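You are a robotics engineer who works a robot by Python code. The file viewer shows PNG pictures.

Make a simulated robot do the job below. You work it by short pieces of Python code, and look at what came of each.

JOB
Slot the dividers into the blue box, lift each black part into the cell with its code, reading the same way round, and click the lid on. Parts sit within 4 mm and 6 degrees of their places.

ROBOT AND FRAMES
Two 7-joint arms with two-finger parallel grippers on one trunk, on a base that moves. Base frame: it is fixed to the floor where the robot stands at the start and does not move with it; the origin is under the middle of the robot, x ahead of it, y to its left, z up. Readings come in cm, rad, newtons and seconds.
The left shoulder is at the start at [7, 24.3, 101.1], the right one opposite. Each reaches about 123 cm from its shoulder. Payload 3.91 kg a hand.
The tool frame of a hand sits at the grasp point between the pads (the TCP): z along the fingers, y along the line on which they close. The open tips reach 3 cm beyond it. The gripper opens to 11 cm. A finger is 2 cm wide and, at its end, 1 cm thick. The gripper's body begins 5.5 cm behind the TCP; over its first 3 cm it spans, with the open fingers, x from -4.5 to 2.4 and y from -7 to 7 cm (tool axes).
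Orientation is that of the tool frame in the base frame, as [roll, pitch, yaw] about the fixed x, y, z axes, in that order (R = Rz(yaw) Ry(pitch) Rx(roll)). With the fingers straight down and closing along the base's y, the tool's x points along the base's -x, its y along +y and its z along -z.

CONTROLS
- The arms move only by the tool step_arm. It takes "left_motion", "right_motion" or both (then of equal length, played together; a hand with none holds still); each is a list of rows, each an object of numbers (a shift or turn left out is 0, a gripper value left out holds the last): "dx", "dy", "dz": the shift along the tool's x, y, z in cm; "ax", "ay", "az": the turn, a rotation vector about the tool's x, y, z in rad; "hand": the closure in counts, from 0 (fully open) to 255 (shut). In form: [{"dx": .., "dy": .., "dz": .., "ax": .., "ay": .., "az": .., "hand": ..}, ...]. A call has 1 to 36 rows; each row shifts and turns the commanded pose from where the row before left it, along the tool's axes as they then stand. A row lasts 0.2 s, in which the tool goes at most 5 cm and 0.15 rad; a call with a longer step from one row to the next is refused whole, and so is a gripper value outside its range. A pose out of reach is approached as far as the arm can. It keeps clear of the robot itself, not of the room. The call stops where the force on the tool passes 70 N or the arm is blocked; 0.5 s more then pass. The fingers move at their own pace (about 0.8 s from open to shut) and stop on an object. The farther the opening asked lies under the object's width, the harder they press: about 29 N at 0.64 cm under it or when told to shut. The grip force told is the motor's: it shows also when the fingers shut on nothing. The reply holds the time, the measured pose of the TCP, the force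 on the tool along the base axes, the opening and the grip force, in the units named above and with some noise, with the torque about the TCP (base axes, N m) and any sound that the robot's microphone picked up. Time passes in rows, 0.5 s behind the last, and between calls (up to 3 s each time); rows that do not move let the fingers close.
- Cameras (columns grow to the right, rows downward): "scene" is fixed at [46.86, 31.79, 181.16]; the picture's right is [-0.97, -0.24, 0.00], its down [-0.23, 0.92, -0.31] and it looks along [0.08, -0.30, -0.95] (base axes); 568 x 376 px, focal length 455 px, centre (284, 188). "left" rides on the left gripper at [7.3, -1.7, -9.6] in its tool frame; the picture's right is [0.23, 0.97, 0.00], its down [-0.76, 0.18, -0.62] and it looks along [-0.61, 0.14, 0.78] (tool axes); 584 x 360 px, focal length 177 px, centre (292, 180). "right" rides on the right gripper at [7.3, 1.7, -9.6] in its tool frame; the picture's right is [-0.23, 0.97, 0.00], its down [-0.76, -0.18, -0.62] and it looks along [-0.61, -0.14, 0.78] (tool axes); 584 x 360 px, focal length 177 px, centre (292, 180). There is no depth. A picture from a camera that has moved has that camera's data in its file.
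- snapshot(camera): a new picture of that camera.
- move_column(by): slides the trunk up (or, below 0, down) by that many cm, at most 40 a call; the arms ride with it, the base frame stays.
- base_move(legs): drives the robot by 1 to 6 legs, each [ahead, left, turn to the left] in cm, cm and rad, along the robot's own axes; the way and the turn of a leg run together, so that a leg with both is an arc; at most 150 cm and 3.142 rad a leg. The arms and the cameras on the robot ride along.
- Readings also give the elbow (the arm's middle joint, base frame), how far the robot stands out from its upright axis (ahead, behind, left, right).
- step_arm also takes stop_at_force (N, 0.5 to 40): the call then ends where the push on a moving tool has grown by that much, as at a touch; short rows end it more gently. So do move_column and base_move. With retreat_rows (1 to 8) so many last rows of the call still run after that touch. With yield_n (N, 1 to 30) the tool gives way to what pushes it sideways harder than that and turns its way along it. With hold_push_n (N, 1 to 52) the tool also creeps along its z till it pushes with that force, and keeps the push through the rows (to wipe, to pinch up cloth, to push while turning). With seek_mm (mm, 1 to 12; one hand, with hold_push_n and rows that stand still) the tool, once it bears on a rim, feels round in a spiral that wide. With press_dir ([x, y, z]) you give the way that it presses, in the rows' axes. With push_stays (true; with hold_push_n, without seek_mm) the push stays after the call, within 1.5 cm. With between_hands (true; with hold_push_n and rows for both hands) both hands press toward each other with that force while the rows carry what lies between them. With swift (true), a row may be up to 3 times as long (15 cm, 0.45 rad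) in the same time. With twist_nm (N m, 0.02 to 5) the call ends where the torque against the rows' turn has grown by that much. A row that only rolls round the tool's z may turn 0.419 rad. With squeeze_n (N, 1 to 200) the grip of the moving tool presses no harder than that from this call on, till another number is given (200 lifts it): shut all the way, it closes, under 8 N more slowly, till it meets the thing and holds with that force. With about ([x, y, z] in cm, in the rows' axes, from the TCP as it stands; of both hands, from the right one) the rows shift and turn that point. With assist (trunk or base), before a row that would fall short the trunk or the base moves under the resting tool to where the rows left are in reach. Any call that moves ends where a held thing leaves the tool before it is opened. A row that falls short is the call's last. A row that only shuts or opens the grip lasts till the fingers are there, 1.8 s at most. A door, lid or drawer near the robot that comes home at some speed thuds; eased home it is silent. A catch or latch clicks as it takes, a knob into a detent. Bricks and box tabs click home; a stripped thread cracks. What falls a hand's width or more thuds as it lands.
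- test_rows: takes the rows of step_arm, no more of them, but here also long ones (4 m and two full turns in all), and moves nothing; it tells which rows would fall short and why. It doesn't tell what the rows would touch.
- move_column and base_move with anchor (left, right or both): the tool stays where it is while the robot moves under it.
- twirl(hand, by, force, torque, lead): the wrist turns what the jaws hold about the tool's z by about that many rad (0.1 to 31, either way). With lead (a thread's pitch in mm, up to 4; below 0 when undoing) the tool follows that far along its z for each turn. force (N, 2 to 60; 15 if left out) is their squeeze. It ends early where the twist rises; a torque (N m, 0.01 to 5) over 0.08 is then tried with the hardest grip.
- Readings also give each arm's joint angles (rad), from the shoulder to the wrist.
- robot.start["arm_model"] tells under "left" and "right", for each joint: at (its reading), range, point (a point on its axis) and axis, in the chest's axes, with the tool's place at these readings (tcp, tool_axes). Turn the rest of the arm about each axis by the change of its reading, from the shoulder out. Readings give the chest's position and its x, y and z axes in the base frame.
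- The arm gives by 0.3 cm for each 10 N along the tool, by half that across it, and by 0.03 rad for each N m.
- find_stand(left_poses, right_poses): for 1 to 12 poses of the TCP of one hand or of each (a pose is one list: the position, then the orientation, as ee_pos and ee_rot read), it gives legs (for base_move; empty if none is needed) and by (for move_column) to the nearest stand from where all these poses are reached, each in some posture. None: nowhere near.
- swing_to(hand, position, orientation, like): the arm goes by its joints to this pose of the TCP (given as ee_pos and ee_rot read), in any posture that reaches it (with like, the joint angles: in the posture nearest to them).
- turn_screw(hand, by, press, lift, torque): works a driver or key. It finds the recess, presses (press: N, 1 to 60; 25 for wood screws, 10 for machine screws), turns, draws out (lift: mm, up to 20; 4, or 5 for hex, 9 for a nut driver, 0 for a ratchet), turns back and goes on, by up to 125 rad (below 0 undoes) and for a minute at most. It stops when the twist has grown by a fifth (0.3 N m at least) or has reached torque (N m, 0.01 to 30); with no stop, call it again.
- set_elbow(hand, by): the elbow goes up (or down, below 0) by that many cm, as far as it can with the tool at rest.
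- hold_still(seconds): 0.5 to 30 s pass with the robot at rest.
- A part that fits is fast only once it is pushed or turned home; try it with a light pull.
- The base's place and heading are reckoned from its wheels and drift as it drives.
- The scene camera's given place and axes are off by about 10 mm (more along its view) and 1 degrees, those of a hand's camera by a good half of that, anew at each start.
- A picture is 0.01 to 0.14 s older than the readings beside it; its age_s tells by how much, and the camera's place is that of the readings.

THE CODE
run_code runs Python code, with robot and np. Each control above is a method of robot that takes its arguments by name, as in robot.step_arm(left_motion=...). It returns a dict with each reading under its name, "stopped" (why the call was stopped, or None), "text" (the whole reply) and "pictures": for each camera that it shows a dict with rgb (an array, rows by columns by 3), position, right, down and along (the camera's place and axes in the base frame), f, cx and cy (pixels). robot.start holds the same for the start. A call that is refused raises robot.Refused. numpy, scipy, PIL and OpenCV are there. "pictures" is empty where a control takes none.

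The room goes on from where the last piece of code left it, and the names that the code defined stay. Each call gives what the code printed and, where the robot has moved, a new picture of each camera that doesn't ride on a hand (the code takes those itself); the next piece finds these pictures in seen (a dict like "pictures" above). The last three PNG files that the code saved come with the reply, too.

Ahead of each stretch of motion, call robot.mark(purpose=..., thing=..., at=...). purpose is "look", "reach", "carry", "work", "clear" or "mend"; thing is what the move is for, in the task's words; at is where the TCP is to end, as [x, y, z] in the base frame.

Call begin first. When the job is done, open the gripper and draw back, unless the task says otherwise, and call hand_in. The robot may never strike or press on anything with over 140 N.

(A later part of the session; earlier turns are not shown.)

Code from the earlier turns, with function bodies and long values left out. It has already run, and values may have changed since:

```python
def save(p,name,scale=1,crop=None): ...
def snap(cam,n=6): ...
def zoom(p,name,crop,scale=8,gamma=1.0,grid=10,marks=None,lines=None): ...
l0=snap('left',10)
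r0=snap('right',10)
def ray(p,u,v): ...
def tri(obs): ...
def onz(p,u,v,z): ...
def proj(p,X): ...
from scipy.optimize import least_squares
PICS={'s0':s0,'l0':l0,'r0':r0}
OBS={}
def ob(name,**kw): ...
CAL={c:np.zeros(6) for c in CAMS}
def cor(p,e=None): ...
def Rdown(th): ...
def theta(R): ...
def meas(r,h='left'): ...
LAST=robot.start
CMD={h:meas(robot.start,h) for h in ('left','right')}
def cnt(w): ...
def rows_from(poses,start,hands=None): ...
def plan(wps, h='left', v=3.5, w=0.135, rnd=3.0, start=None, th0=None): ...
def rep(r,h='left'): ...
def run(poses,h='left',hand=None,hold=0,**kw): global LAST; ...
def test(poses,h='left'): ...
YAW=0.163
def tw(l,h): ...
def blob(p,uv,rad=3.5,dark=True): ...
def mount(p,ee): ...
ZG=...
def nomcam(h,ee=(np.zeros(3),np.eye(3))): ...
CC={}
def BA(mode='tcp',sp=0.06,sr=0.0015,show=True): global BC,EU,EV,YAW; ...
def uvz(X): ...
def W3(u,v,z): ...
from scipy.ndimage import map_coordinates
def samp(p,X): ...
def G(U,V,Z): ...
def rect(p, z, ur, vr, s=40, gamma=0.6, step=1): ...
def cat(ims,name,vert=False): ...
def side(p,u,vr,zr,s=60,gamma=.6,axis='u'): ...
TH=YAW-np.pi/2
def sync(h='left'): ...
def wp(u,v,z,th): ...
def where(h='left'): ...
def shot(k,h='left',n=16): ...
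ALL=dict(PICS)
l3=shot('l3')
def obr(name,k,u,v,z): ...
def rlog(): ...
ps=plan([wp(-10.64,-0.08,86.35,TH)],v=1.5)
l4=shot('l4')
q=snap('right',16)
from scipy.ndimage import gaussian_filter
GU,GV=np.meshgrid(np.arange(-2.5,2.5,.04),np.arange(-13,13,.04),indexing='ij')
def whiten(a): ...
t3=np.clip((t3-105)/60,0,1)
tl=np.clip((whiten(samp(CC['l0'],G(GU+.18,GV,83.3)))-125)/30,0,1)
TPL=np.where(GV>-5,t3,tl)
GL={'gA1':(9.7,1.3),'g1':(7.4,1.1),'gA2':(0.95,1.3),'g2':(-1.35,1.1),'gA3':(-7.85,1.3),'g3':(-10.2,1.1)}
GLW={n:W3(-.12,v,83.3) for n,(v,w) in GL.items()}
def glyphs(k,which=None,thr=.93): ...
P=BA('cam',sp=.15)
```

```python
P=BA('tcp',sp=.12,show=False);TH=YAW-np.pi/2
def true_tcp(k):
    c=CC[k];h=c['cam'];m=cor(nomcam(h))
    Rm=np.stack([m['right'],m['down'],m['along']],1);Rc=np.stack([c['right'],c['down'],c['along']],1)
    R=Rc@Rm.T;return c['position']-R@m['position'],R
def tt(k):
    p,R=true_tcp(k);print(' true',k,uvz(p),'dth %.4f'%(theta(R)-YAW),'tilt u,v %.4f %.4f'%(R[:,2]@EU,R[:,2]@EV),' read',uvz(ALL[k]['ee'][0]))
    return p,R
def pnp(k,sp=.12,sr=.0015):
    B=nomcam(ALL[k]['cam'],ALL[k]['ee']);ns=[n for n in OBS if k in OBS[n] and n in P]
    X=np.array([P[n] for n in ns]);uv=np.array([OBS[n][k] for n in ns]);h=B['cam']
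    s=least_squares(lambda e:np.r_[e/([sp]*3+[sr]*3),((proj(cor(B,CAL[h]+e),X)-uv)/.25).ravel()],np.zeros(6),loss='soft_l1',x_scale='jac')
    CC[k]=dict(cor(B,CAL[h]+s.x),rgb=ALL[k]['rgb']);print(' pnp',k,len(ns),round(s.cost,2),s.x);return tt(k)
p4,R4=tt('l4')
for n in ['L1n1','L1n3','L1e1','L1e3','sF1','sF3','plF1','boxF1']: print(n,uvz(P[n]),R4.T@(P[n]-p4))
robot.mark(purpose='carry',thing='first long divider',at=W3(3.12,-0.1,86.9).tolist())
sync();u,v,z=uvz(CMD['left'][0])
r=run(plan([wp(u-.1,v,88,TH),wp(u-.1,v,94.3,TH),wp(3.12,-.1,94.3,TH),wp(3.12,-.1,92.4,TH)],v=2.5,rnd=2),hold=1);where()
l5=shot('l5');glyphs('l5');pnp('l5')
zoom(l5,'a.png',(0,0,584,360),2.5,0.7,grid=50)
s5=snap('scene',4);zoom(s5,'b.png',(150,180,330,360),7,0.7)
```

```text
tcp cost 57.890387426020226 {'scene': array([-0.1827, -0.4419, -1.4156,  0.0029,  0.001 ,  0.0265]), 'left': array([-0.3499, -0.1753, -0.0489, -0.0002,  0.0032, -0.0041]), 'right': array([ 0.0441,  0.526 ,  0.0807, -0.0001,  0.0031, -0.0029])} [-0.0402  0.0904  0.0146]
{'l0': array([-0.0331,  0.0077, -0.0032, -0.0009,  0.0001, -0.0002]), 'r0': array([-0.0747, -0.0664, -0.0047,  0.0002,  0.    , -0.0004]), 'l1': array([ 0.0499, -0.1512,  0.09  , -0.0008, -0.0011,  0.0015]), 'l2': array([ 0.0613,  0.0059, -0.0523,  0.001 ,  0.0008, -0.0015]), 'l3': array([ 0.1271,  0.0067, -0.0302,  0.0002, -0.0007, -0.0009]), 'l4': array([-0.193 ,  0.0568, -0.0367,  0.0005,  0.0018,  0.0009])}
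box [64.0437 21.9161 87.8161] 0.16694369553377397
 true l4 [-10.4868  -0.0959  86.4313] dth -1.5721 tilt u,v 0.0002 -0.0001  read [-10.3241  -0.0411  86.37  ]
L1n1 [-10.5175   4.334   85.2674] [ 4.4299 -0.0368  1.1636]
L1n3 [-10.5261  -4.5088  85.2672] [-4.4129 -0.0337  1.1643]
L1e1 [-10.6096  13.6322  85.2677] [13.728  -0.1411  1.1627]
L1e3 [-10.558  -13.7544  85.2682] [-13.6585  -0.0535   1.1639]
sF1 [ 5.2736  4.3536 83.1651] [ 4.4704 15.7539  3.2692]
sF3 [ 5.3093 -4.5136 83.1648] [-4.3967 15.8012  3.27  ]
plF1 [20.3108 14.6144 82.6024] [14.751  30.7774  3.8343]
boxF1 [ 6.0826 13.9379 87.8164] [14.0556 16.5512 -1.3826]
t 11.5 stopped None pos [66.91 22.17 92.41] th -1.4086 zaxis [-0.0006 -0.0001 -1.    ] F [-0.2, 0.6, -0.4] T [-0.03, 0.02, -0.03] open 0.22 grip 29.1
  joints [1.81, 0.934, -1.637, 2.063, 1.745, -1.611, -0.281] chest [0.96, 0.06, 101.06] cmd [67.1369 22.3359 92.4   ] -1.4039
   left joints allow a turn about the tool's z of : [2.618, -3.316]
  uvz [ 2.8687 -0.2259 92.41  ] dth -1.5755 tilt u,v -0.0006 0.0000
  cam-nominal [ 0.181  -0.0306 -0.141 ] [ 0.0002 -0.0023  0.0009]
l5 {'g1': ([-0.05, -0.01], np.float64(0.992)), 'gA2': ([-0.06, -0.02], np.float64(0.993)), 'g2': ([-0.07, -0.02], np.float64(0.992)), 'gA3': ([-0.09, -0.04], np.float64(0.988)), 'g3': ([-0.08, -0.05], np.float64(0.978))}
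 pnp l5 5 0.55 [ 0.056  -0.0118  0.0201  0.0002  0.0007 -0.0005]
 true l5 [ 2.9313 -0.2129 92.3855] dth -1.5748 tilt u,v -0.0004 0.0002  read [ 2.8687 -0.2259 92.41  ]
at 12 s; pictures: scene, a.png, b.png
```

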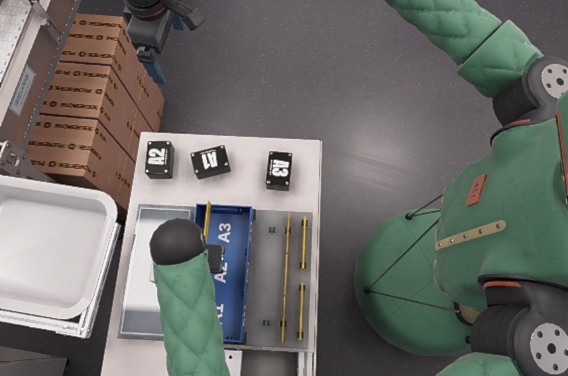

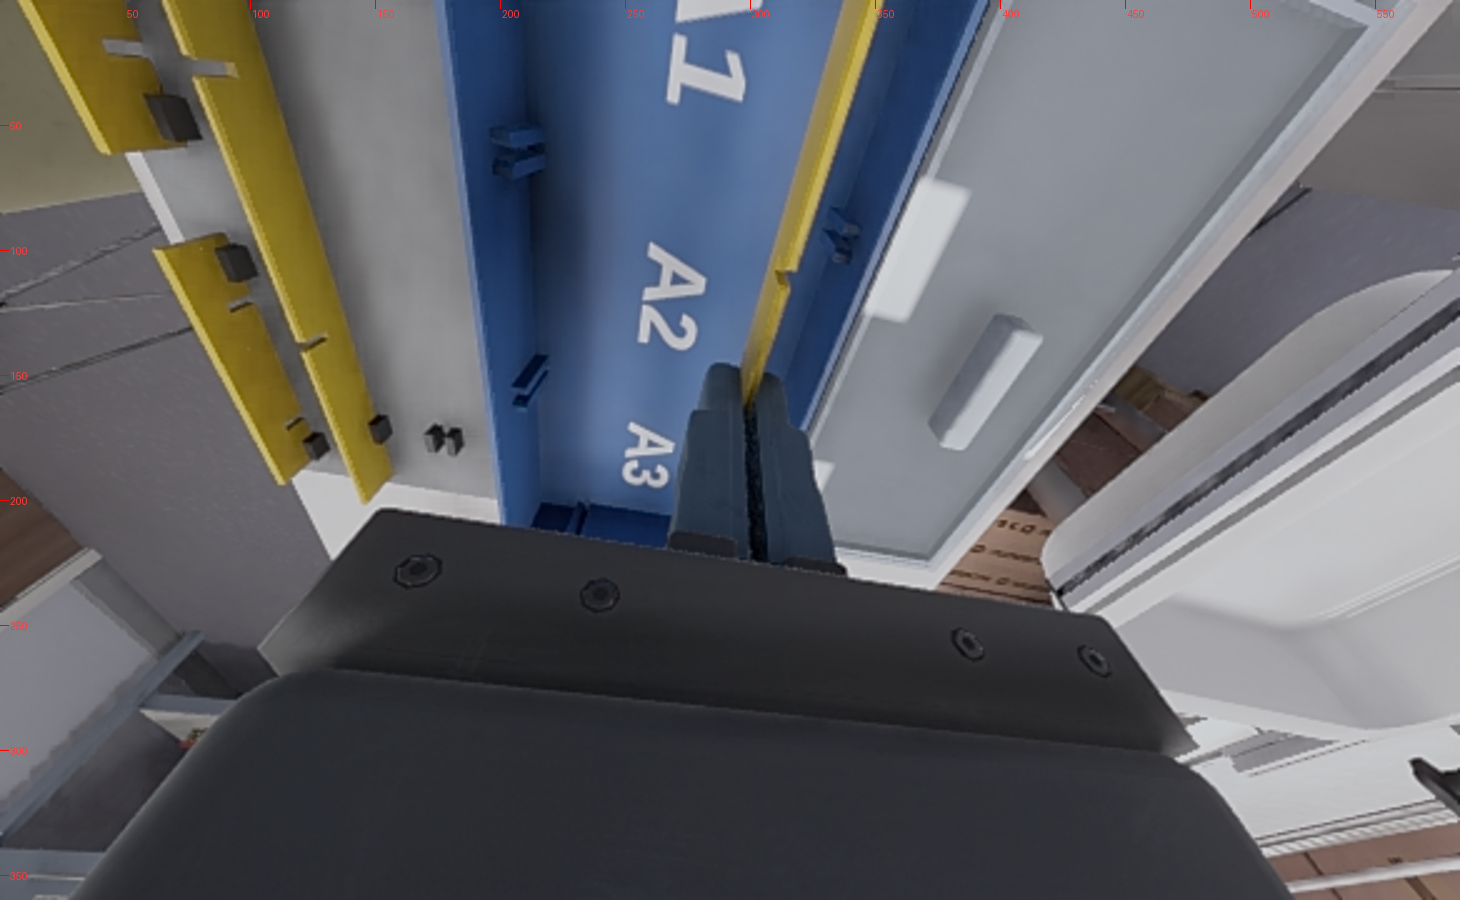

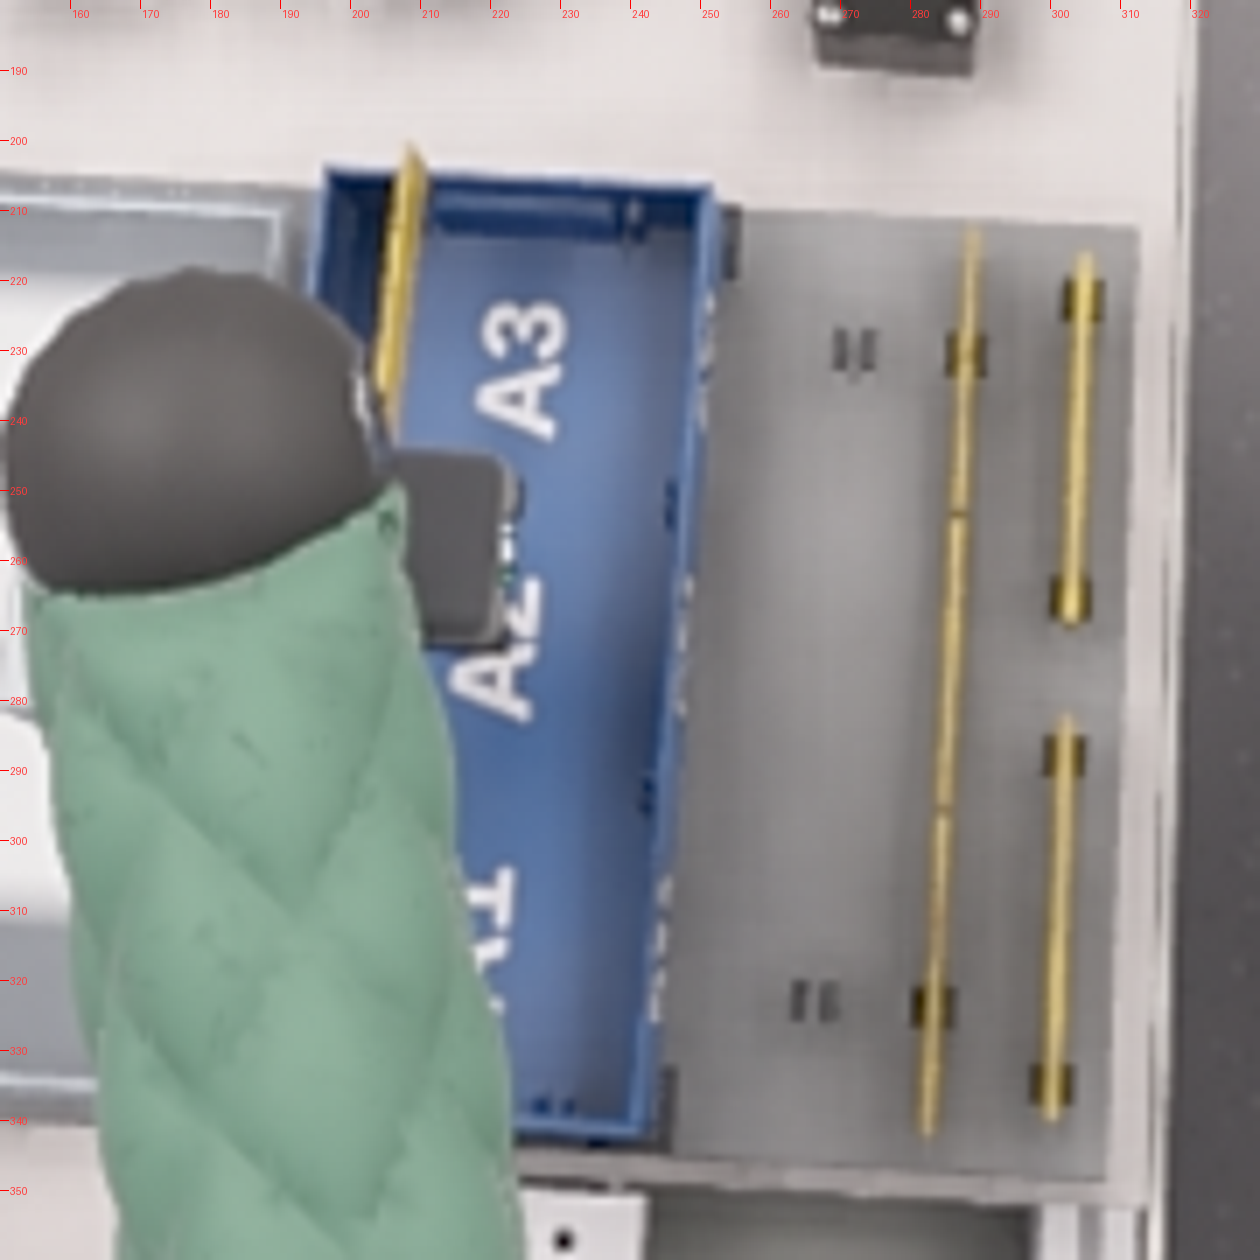

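```python
cat([rect(CC['l5'],83.17,(-7,7),(-15,9),70,.5)],'a.png')
cat([rect(CC['l5'],87.8,(-7,7),(-10,9),70,.5)],'b.png')
cat([rect(CC['l5'],92.385-1.163,(1,5),(-2,9),120,.6),rect(CC['l4'],85.267,(-12.5,-8.5),(-2,9),120,.6)],'c.png',True)
```

```text
at 12 s; pictures: a.png, b.png, c.png
```

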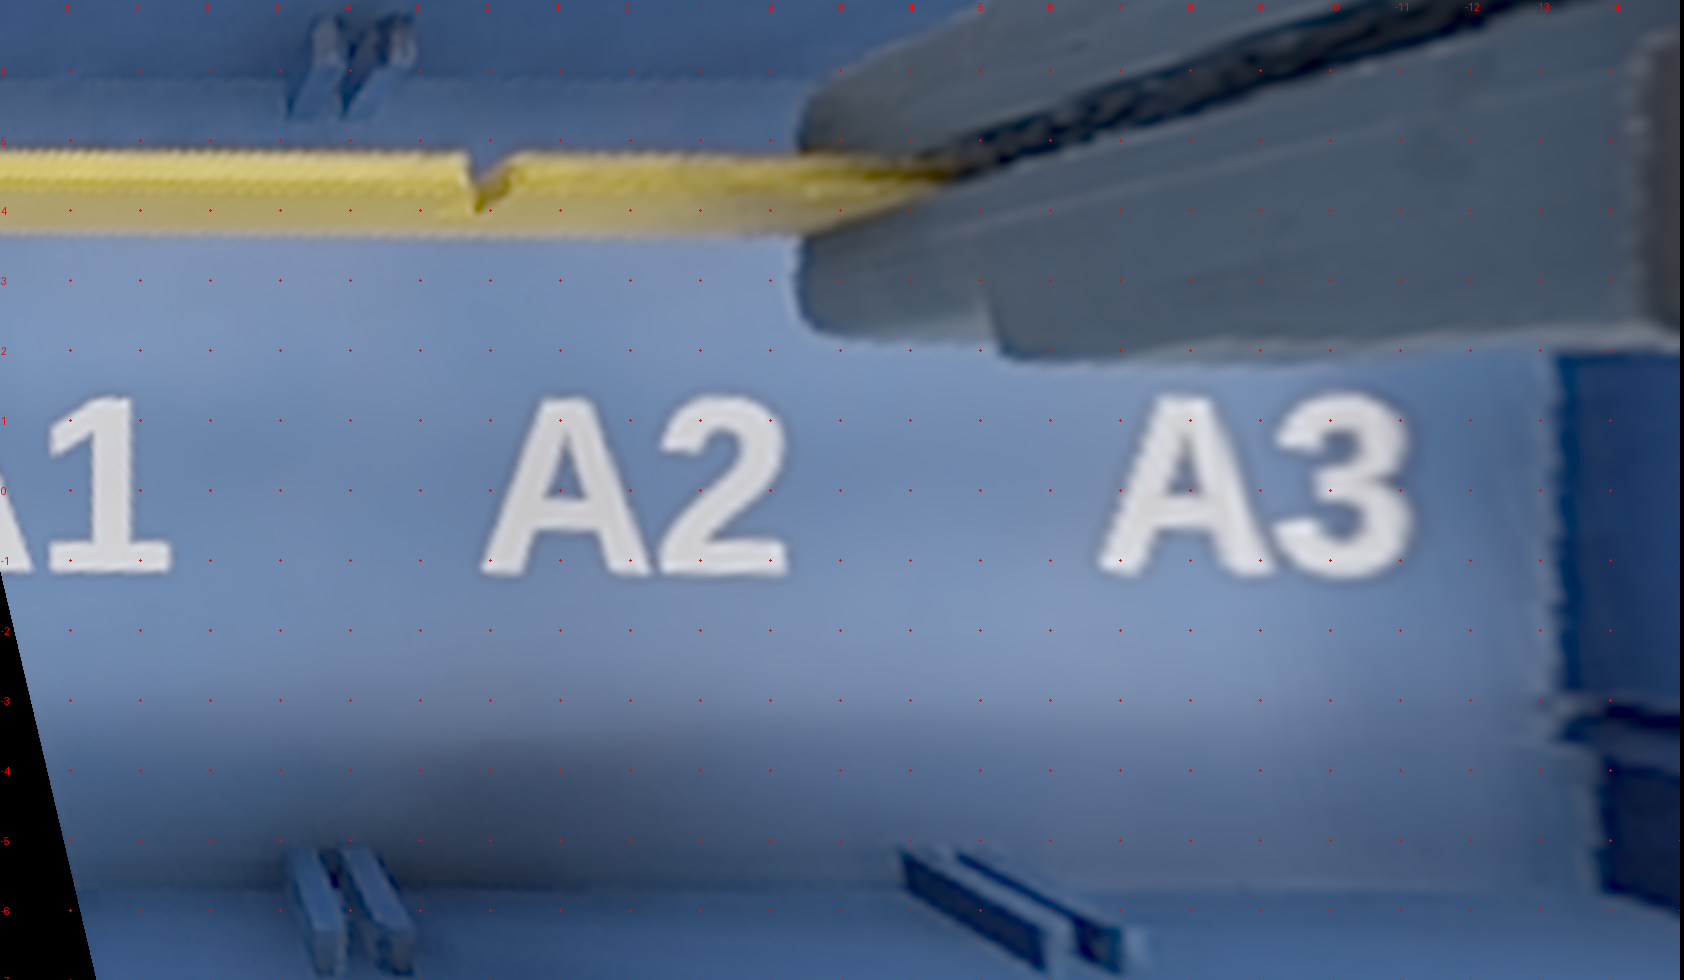

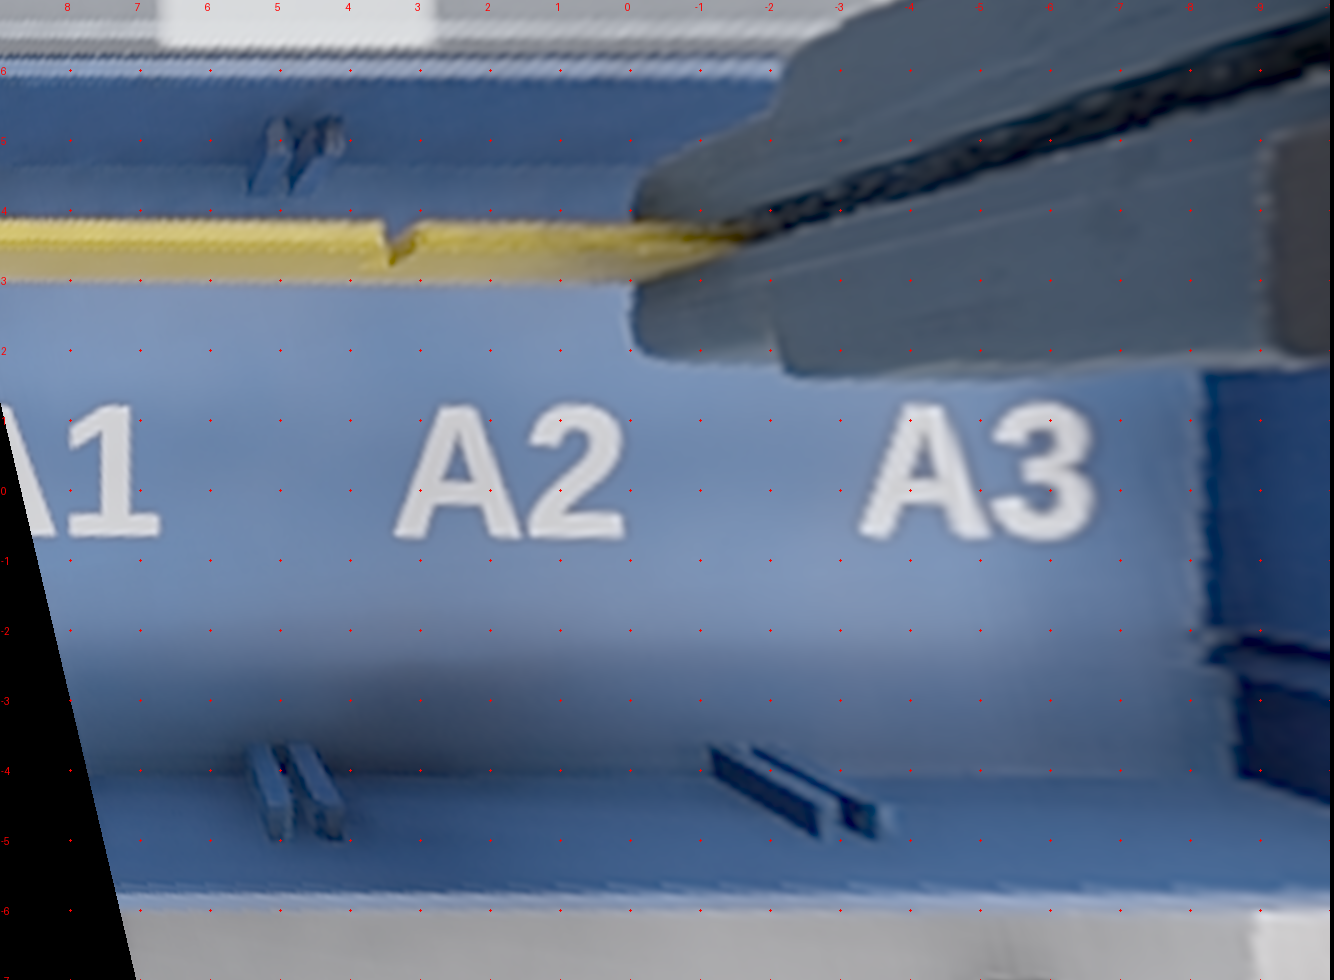

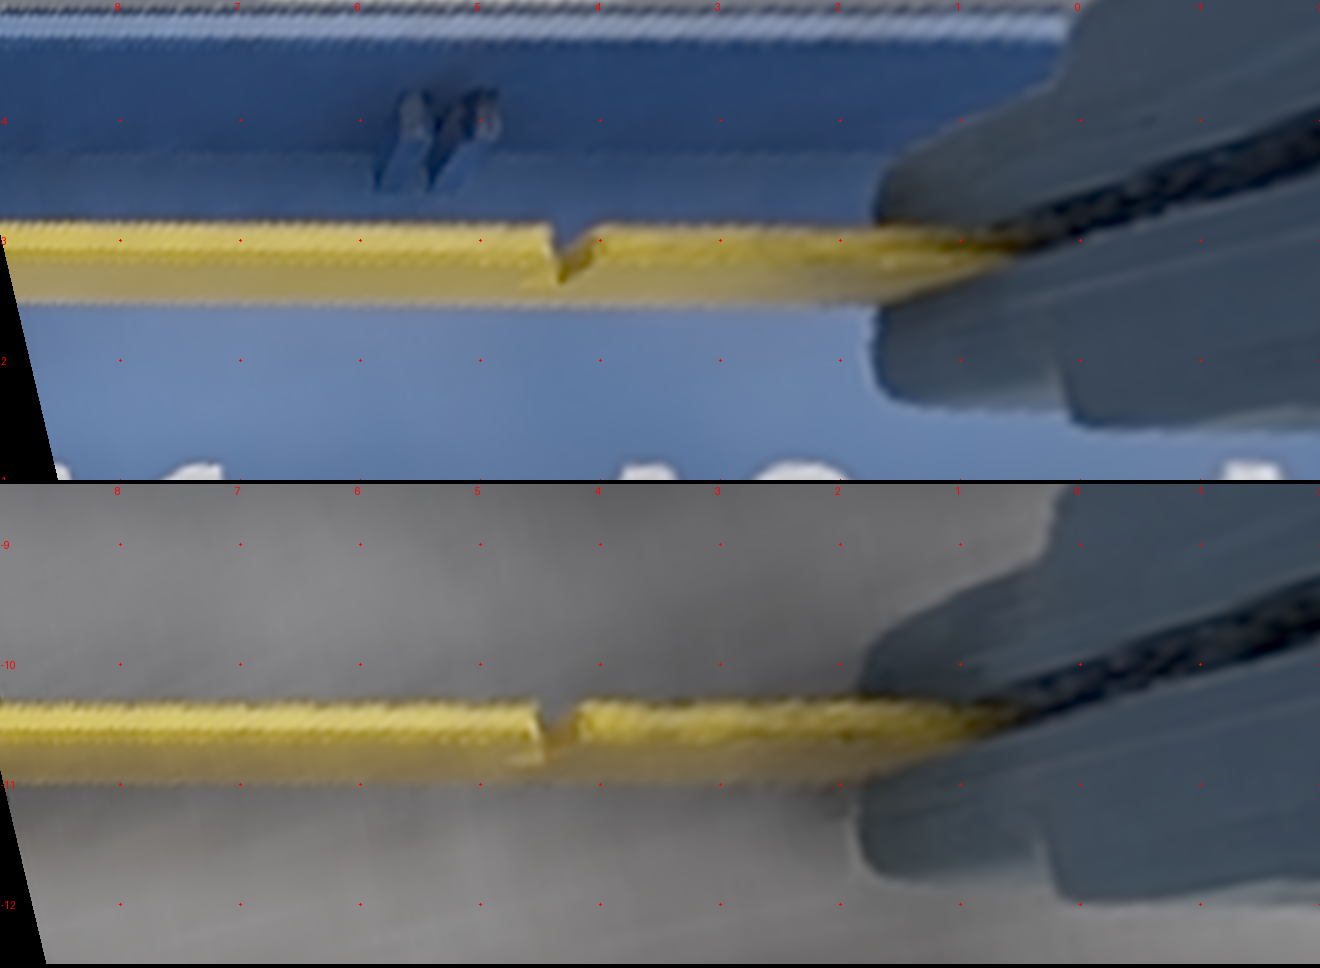

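```python
def line(h,pts):
    # pts: (u,v,z,theta) one per row
    return [(W3(u,v,z),Rdown(t)) for u,v,z,t in pts]
CMD['left']=true_tcp('l5')
t=YAW-1.5718
zs=[92.25,92.05,91.85,91.65,91.45,91.25,91.0,90.7,90.4,90.1,89.8,89.5,89.1,88.7,88.3,87.9,87.55,87.25,87.0,86.8,86.65]
r=run(line('left',[(3.18,-.115,z,t) for z in zs]),stop_at_force=2.5);where()
l6=shot('l6');glyphs('l6');pnp('l6')
zoom(l6,'a.png',(0,0,584,360),2.5,0.7,grid=50)
s5=snap('scene',4);zoom(s5,'b.png',(150,180,330,360),7,0.7)
```

```text
t 13.6 stopped stopped in row 8 (left hand): the force on the tool changed by as much as was asked; the commanded pose now lies on the row's line, as far along as the tool got pos [67.16 22.54 91.11] th -1.3996 zaxis [-0.0004 -0.0011 -1.    ] F [0.3, -1.0, 0.2] T [-0.04, 0.01, -0.04] open 0.22 grip 28.7
  joints [1.792, 0.939, -1.641, 2.061, 1.73, -1.6, -0.279] chest [0.96, 0.05, 101.06] cmd [67.16 22.54 91.11] -1.3996
   left joints allow a turn about the tool's z of : [2.618, -3.316]
   stopped in row 8 (left hand) : the force on the tool changed by as much as was asked; the commanded pose now lies on the row's line, as far along as the tool got
  uvz [ 3.1767  0.0974 91.11  ] dth -1.5665 tilt u,v -0.0006 -0.0010
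  cam-nominal [ 0.1449 -0.0241 -0.0437] [-0.0009 -0.0008 -0.0006]
l6 {'g1': ([-0.03, 0.13], np.float64(0.994)), 'gA2': ([-0.03, 0.17], np.float64(0.993)), 'g2': ([-0.03, 0.18], np.float64(0.989)), 'gA3': ([-0.05, 0.22], np.float64(0.984)), 'g3': ([-0.02, 0.22], np.float64(0.978))}
 pnp l6 5 0.88 [ 0.0071  0.1611  0.0033 -0.0003  0.     -0.    ]
 true l6 [ 3.2143 -0.0276 91.2098] dth -1.5665 tilt u,v -0.0005 -0.0013  read [ 3.1767  0.0974 91.11  ]
at 14 s; pictures: scene, a.png, b.png
```

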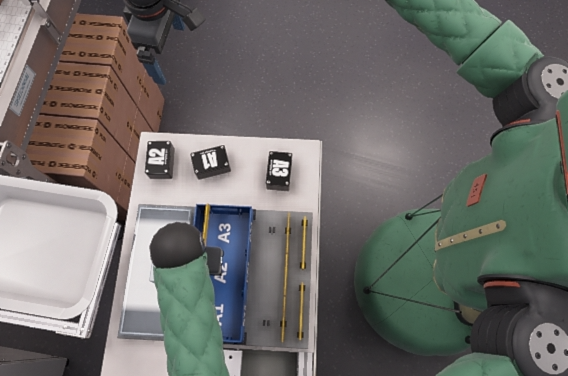

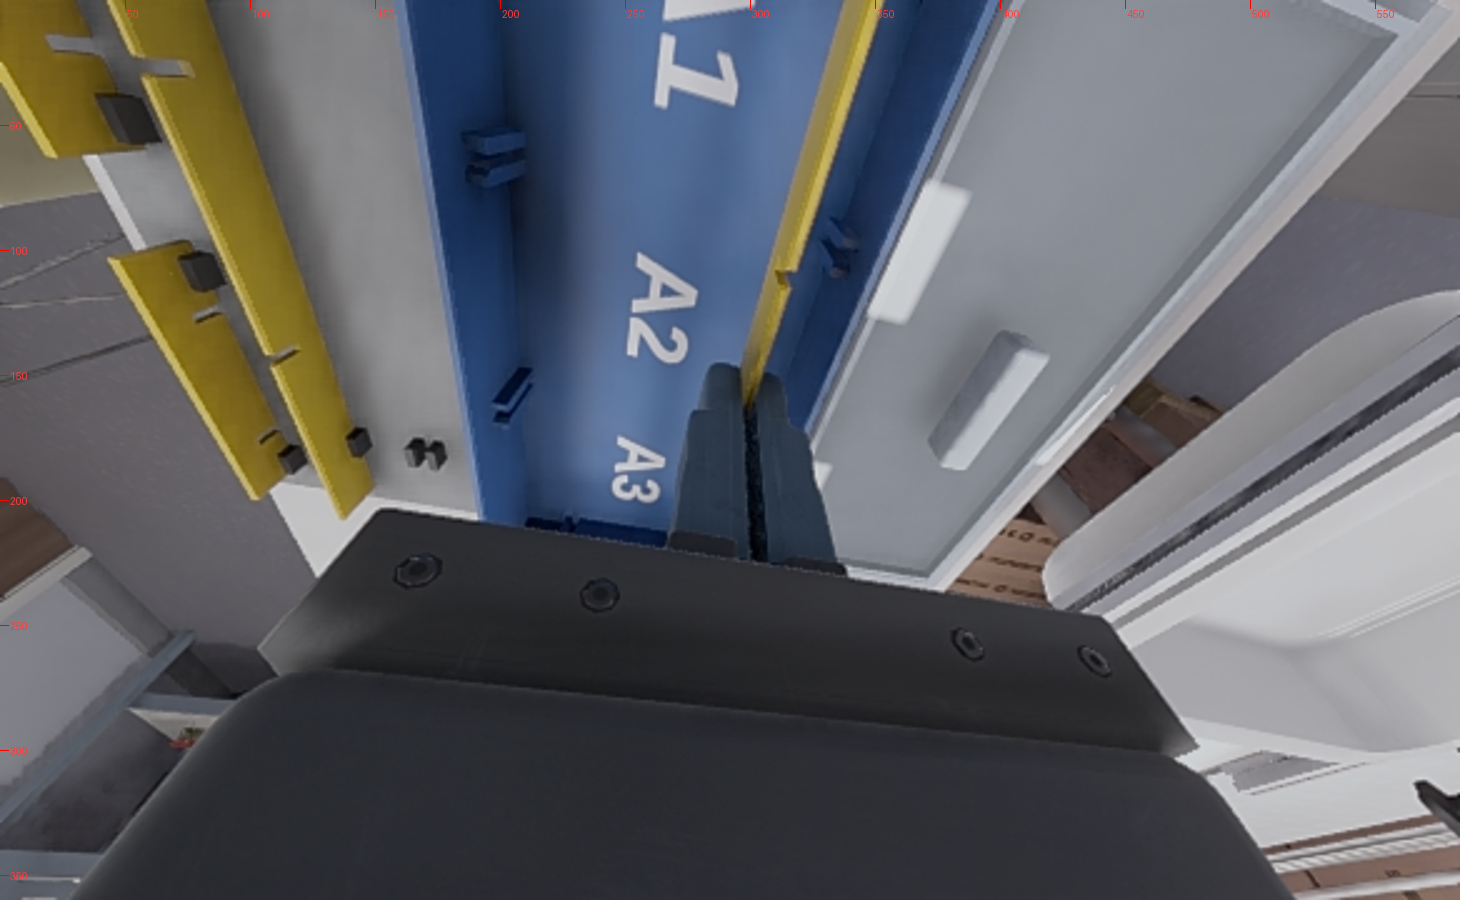

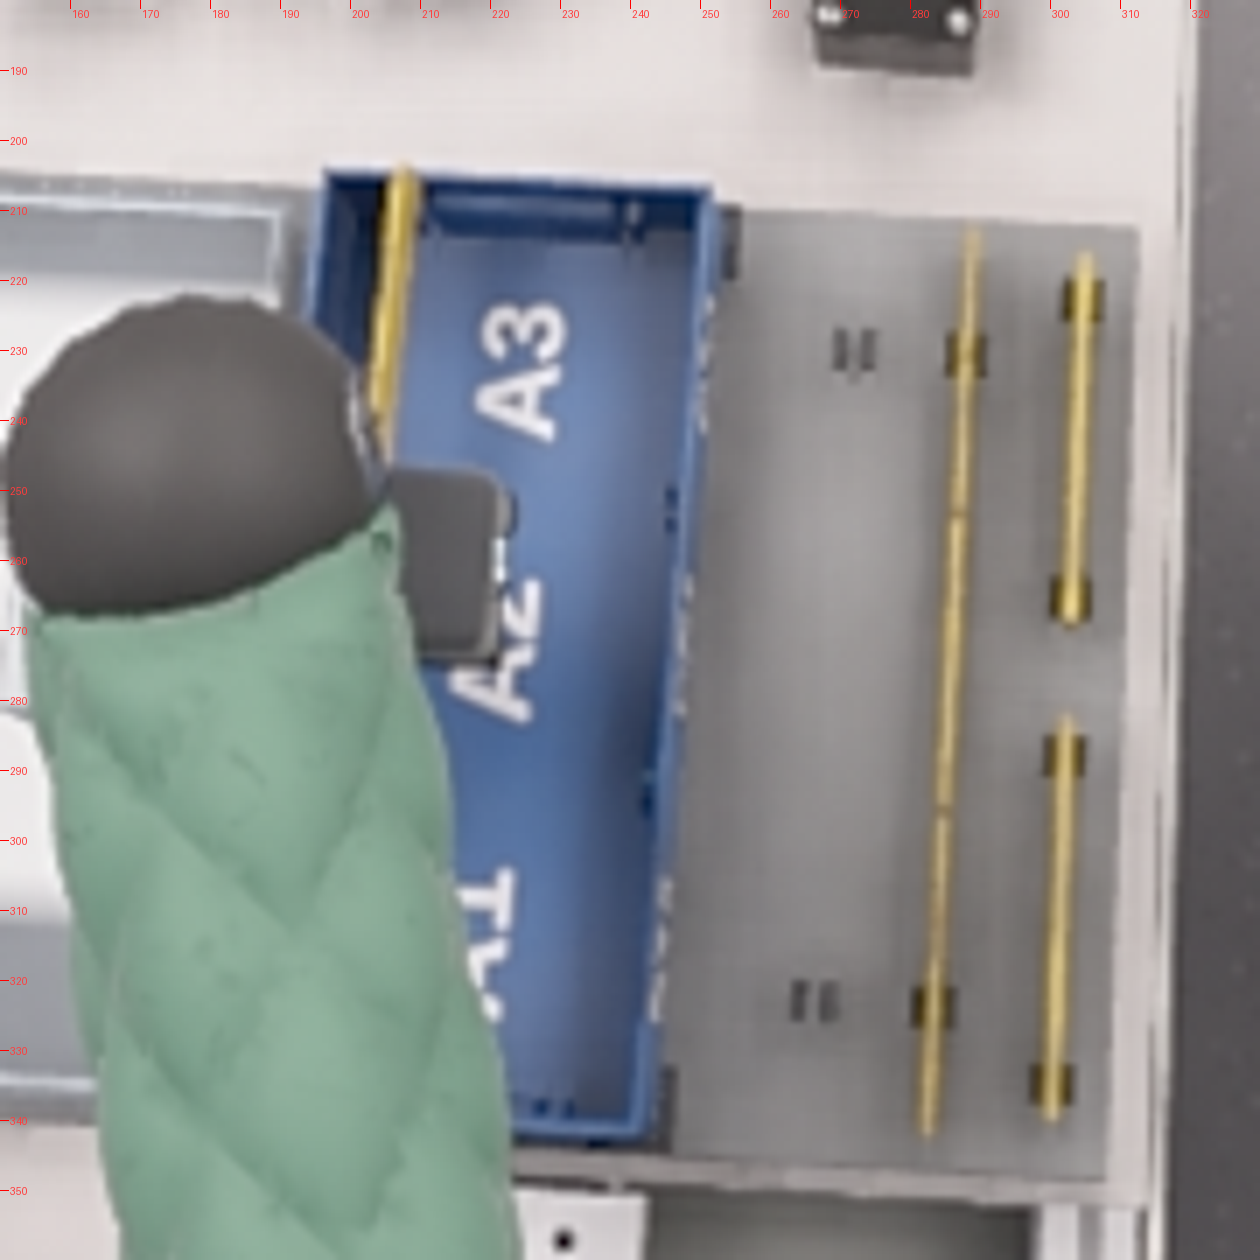

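```python
def scene(k,n=6):
    p=snap('scene',n);ALL[k]=p;CC[k]=cor(p);return p
s6=scene('s6');glyphs('s6');glyphs('s0')
d=np.abs(l6['rgb']-l5['rgb'])
cat([rect(CC['l6'],91.21-1.163,(1,5),(-2,9),120,.6),rect(CC['l6'],83.17,(-7,7),(-8,9),70,.5)],'c.png',True)
cat([rect(CC[k],87.8,(-7,7),vr,80) for k in ['s0','s6'] for vr in [(12,15.5),(-15.5,-12)]],'a.png')
```

```text
s6 {'gA1': ([-0.12, -0.0], np.float64(0.62)), 'g1': ([-0.05, 0.04], np.float64(0.808)), 'gA2': ([-0.05, 0.12], np.float64(0.868)), 'g2': ([-0.06, 0.13], np.float64(0.463)), 'gA3': ([-0.04, 0.09], np.float64(0.985)), 'g3': ([-0.01, 0.08], np.float64(0.973))}
s0 {'gA1': ([0.01, 0.0], np.float64(0.982)), 'g1': ([-0.0, 0.01], np.float64(0.984)), 'gA2': ([-0.01, 0.02], np.float64(0.986)), 'g2': ([-0.01, 0.03], np.float64(0.985)), 'gA3': ([-0.03, 0.04], np.float64(0.991)), 'g3': ([-0.01, 0.04], np.float64(0.983))}
at 14 s; pictures: c.png, a.png
```

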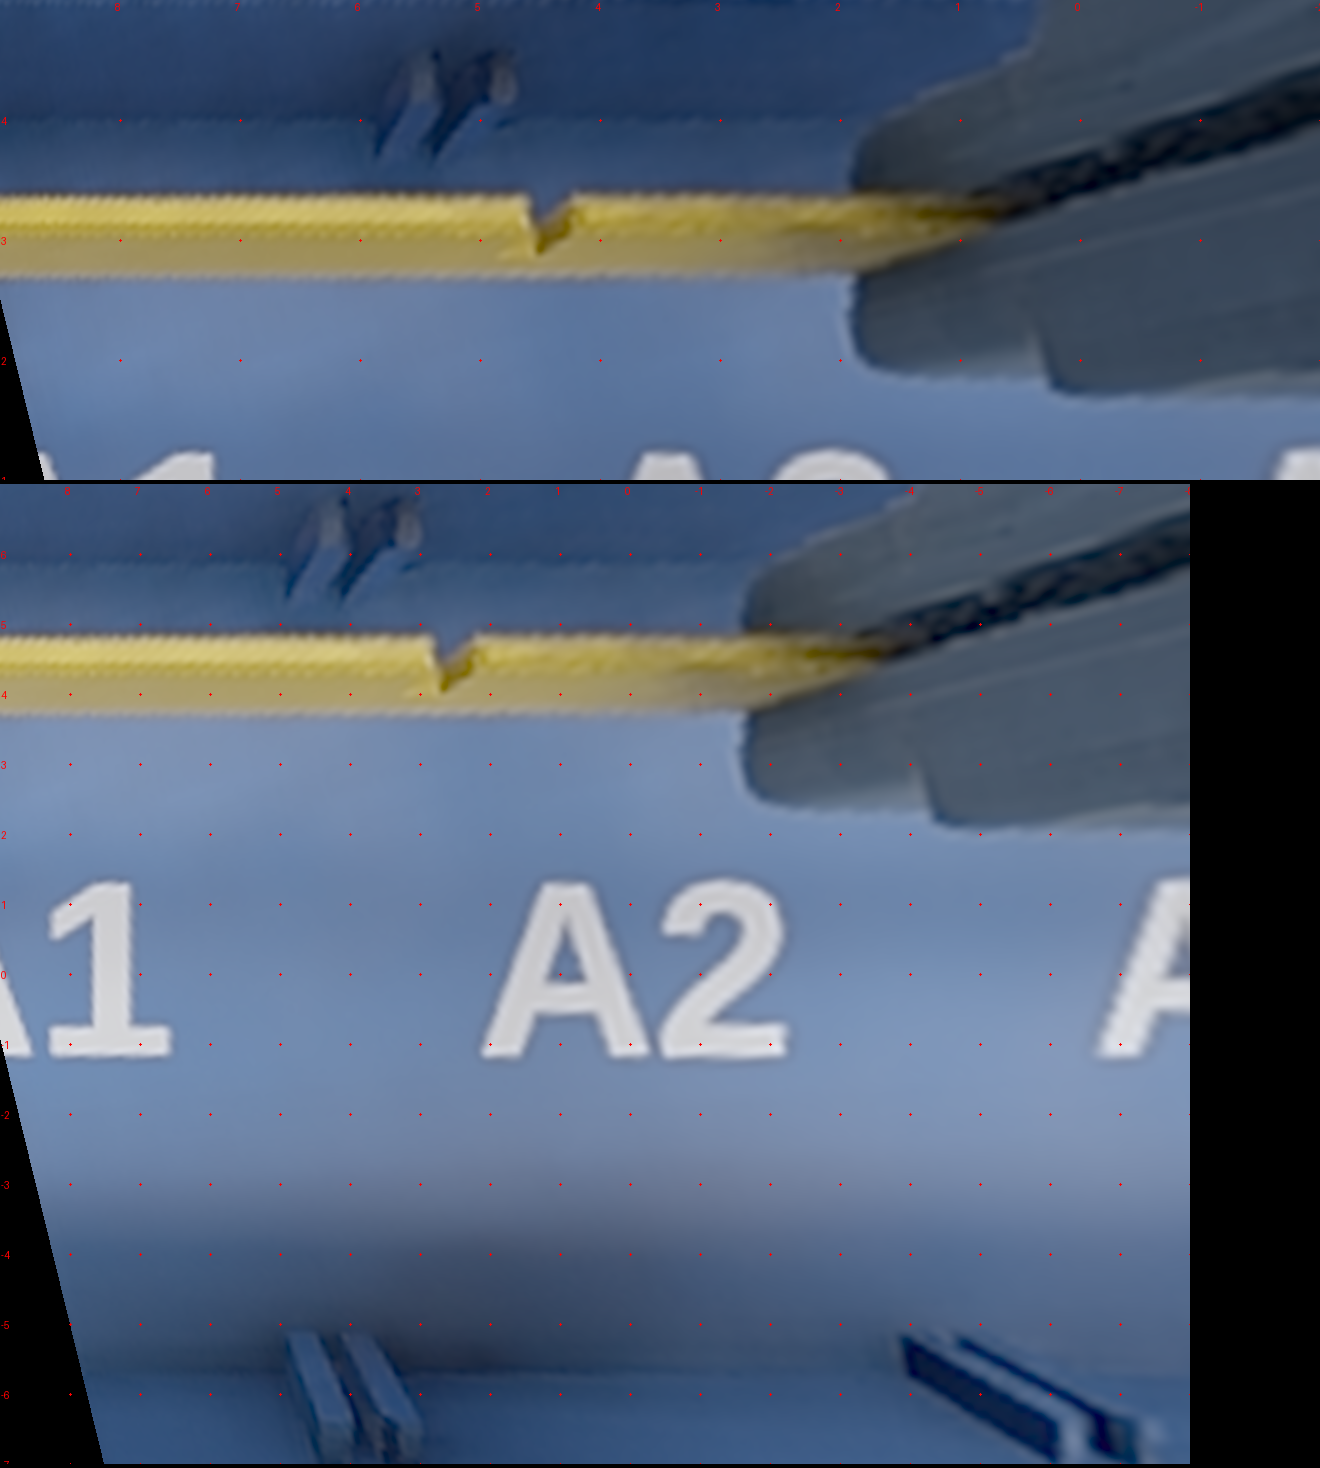

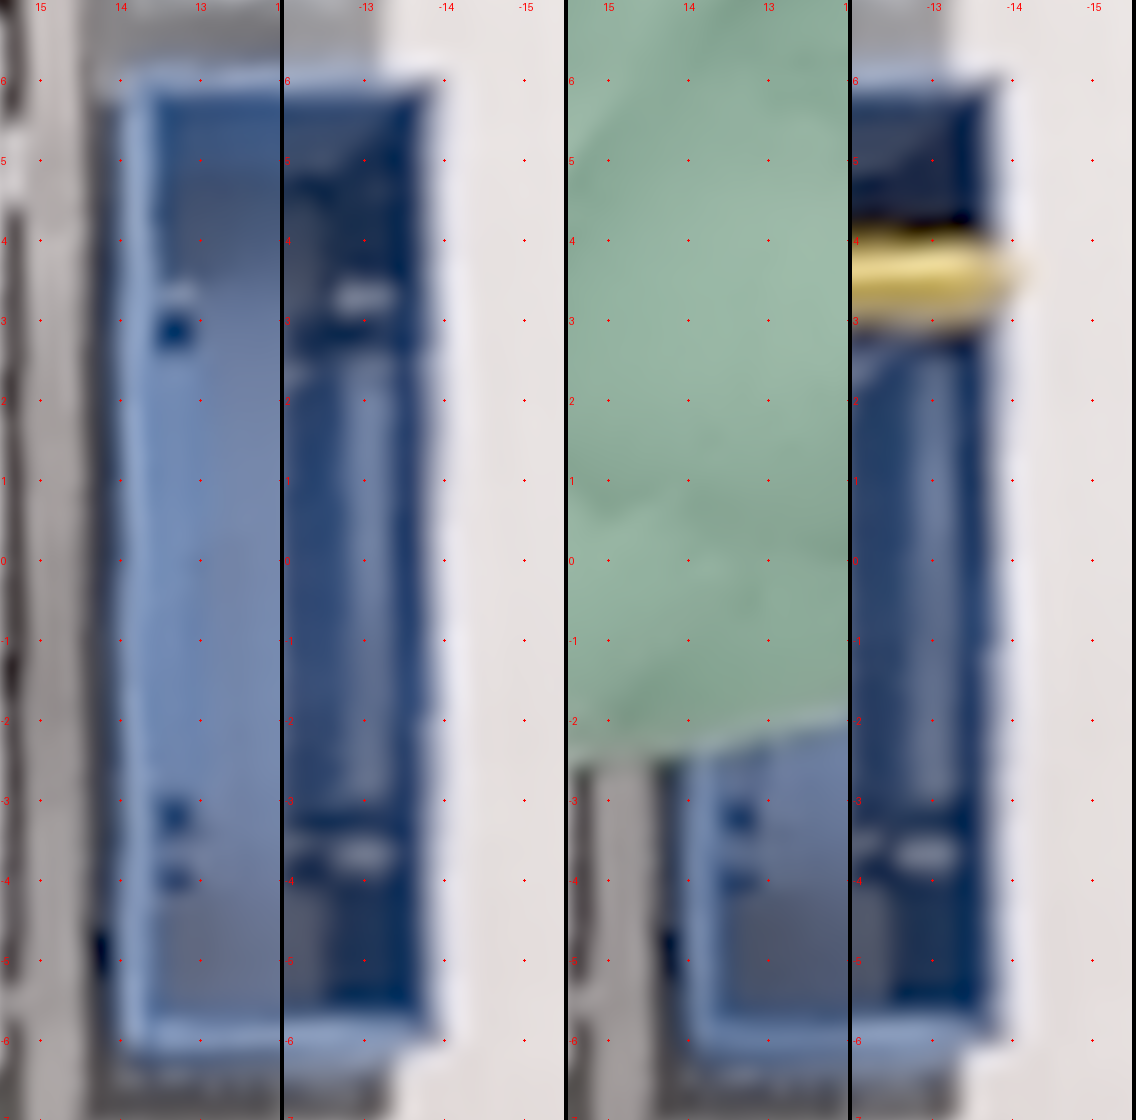

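```python
CMD['left']=true_tcp('l6')
t=YAW-1.5695
zs=[91.0,90.7,90.4,90.1,89.8,89.5,89.1,88.7,88.3,87.9,87.55,87.25,87.0,86.8,86.65,86.5]
r=run(line('left',[(3.2,-.10,z,t) for z in zs]),stop_at_force=6);where()
l7=shot('l7');glyphs('l7');pnp('l7')
zoom(l7,'a.png',(0,0,584,360),2.5,0.7,grid=50)
s5=snap('scene',4);zoom(s5,'b.png',(150,180,330,360),7,0.7)
```

```text
t 17.6 stopped stopped in row 16 (left hand): the force on the tool changed by as much as was asked; the commanded pose now lies on the row's line, as far along as the tool got pos [67.25 22.49 86.79] th -1.3996 zaxis [-0.0009  0.0019 -1.    ] F [-0.7, 0.4, 2.6] T [0.12, 0.05, -0.03] open 0.22 grip 28.5
  joints [1.735, 0.941, -1.658, 2.072, 1.667, -1.562, -0.274] chest [0.94, 0.05, 101.06] cmd [67.25 22.49 86.79] -1.3996
   left joints allow a turn about the tool's z of : [2.618, -3.316]
   stopped in row 16 (left hand) : the force on the tool changed by as much as was asked; the commanded pose now lies on the row's line, as far along as the tool got
  uvz [ 3.2571  0.0332 86.79  ] dth -1.5665 tilt u,v -0.0006 0.0020
  cam-nominal [ 0.19   -0.1457 -0.0856] [-0.002  -0.0004 -0.0007]
l7 {'g1': ([0.06, 0.1], np.float64(0.988)), 'gA2': ([0.04, 0.11], np.float64(0.992)), 'g2': ([0.05, 0.12], np.float64(0.994)), 'gA3': ([0.03, 0.12], np.float64(0.988)), 'g3': ([0.85, -0.28], np.float64(0.307))}
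 pnp l7 4 0.61 [-0.0685  0.0791  0.0312 -0.      0.0002 -0.0005]
 true l7 [ 3.2122 -0.0615 86.815 ] dth -1.5660 tilt u,v -0.0007 0.0019  read [ 3.2571  0.0332 86.79  ]
at 18 s; pictures: scene, a.png, b.png
```

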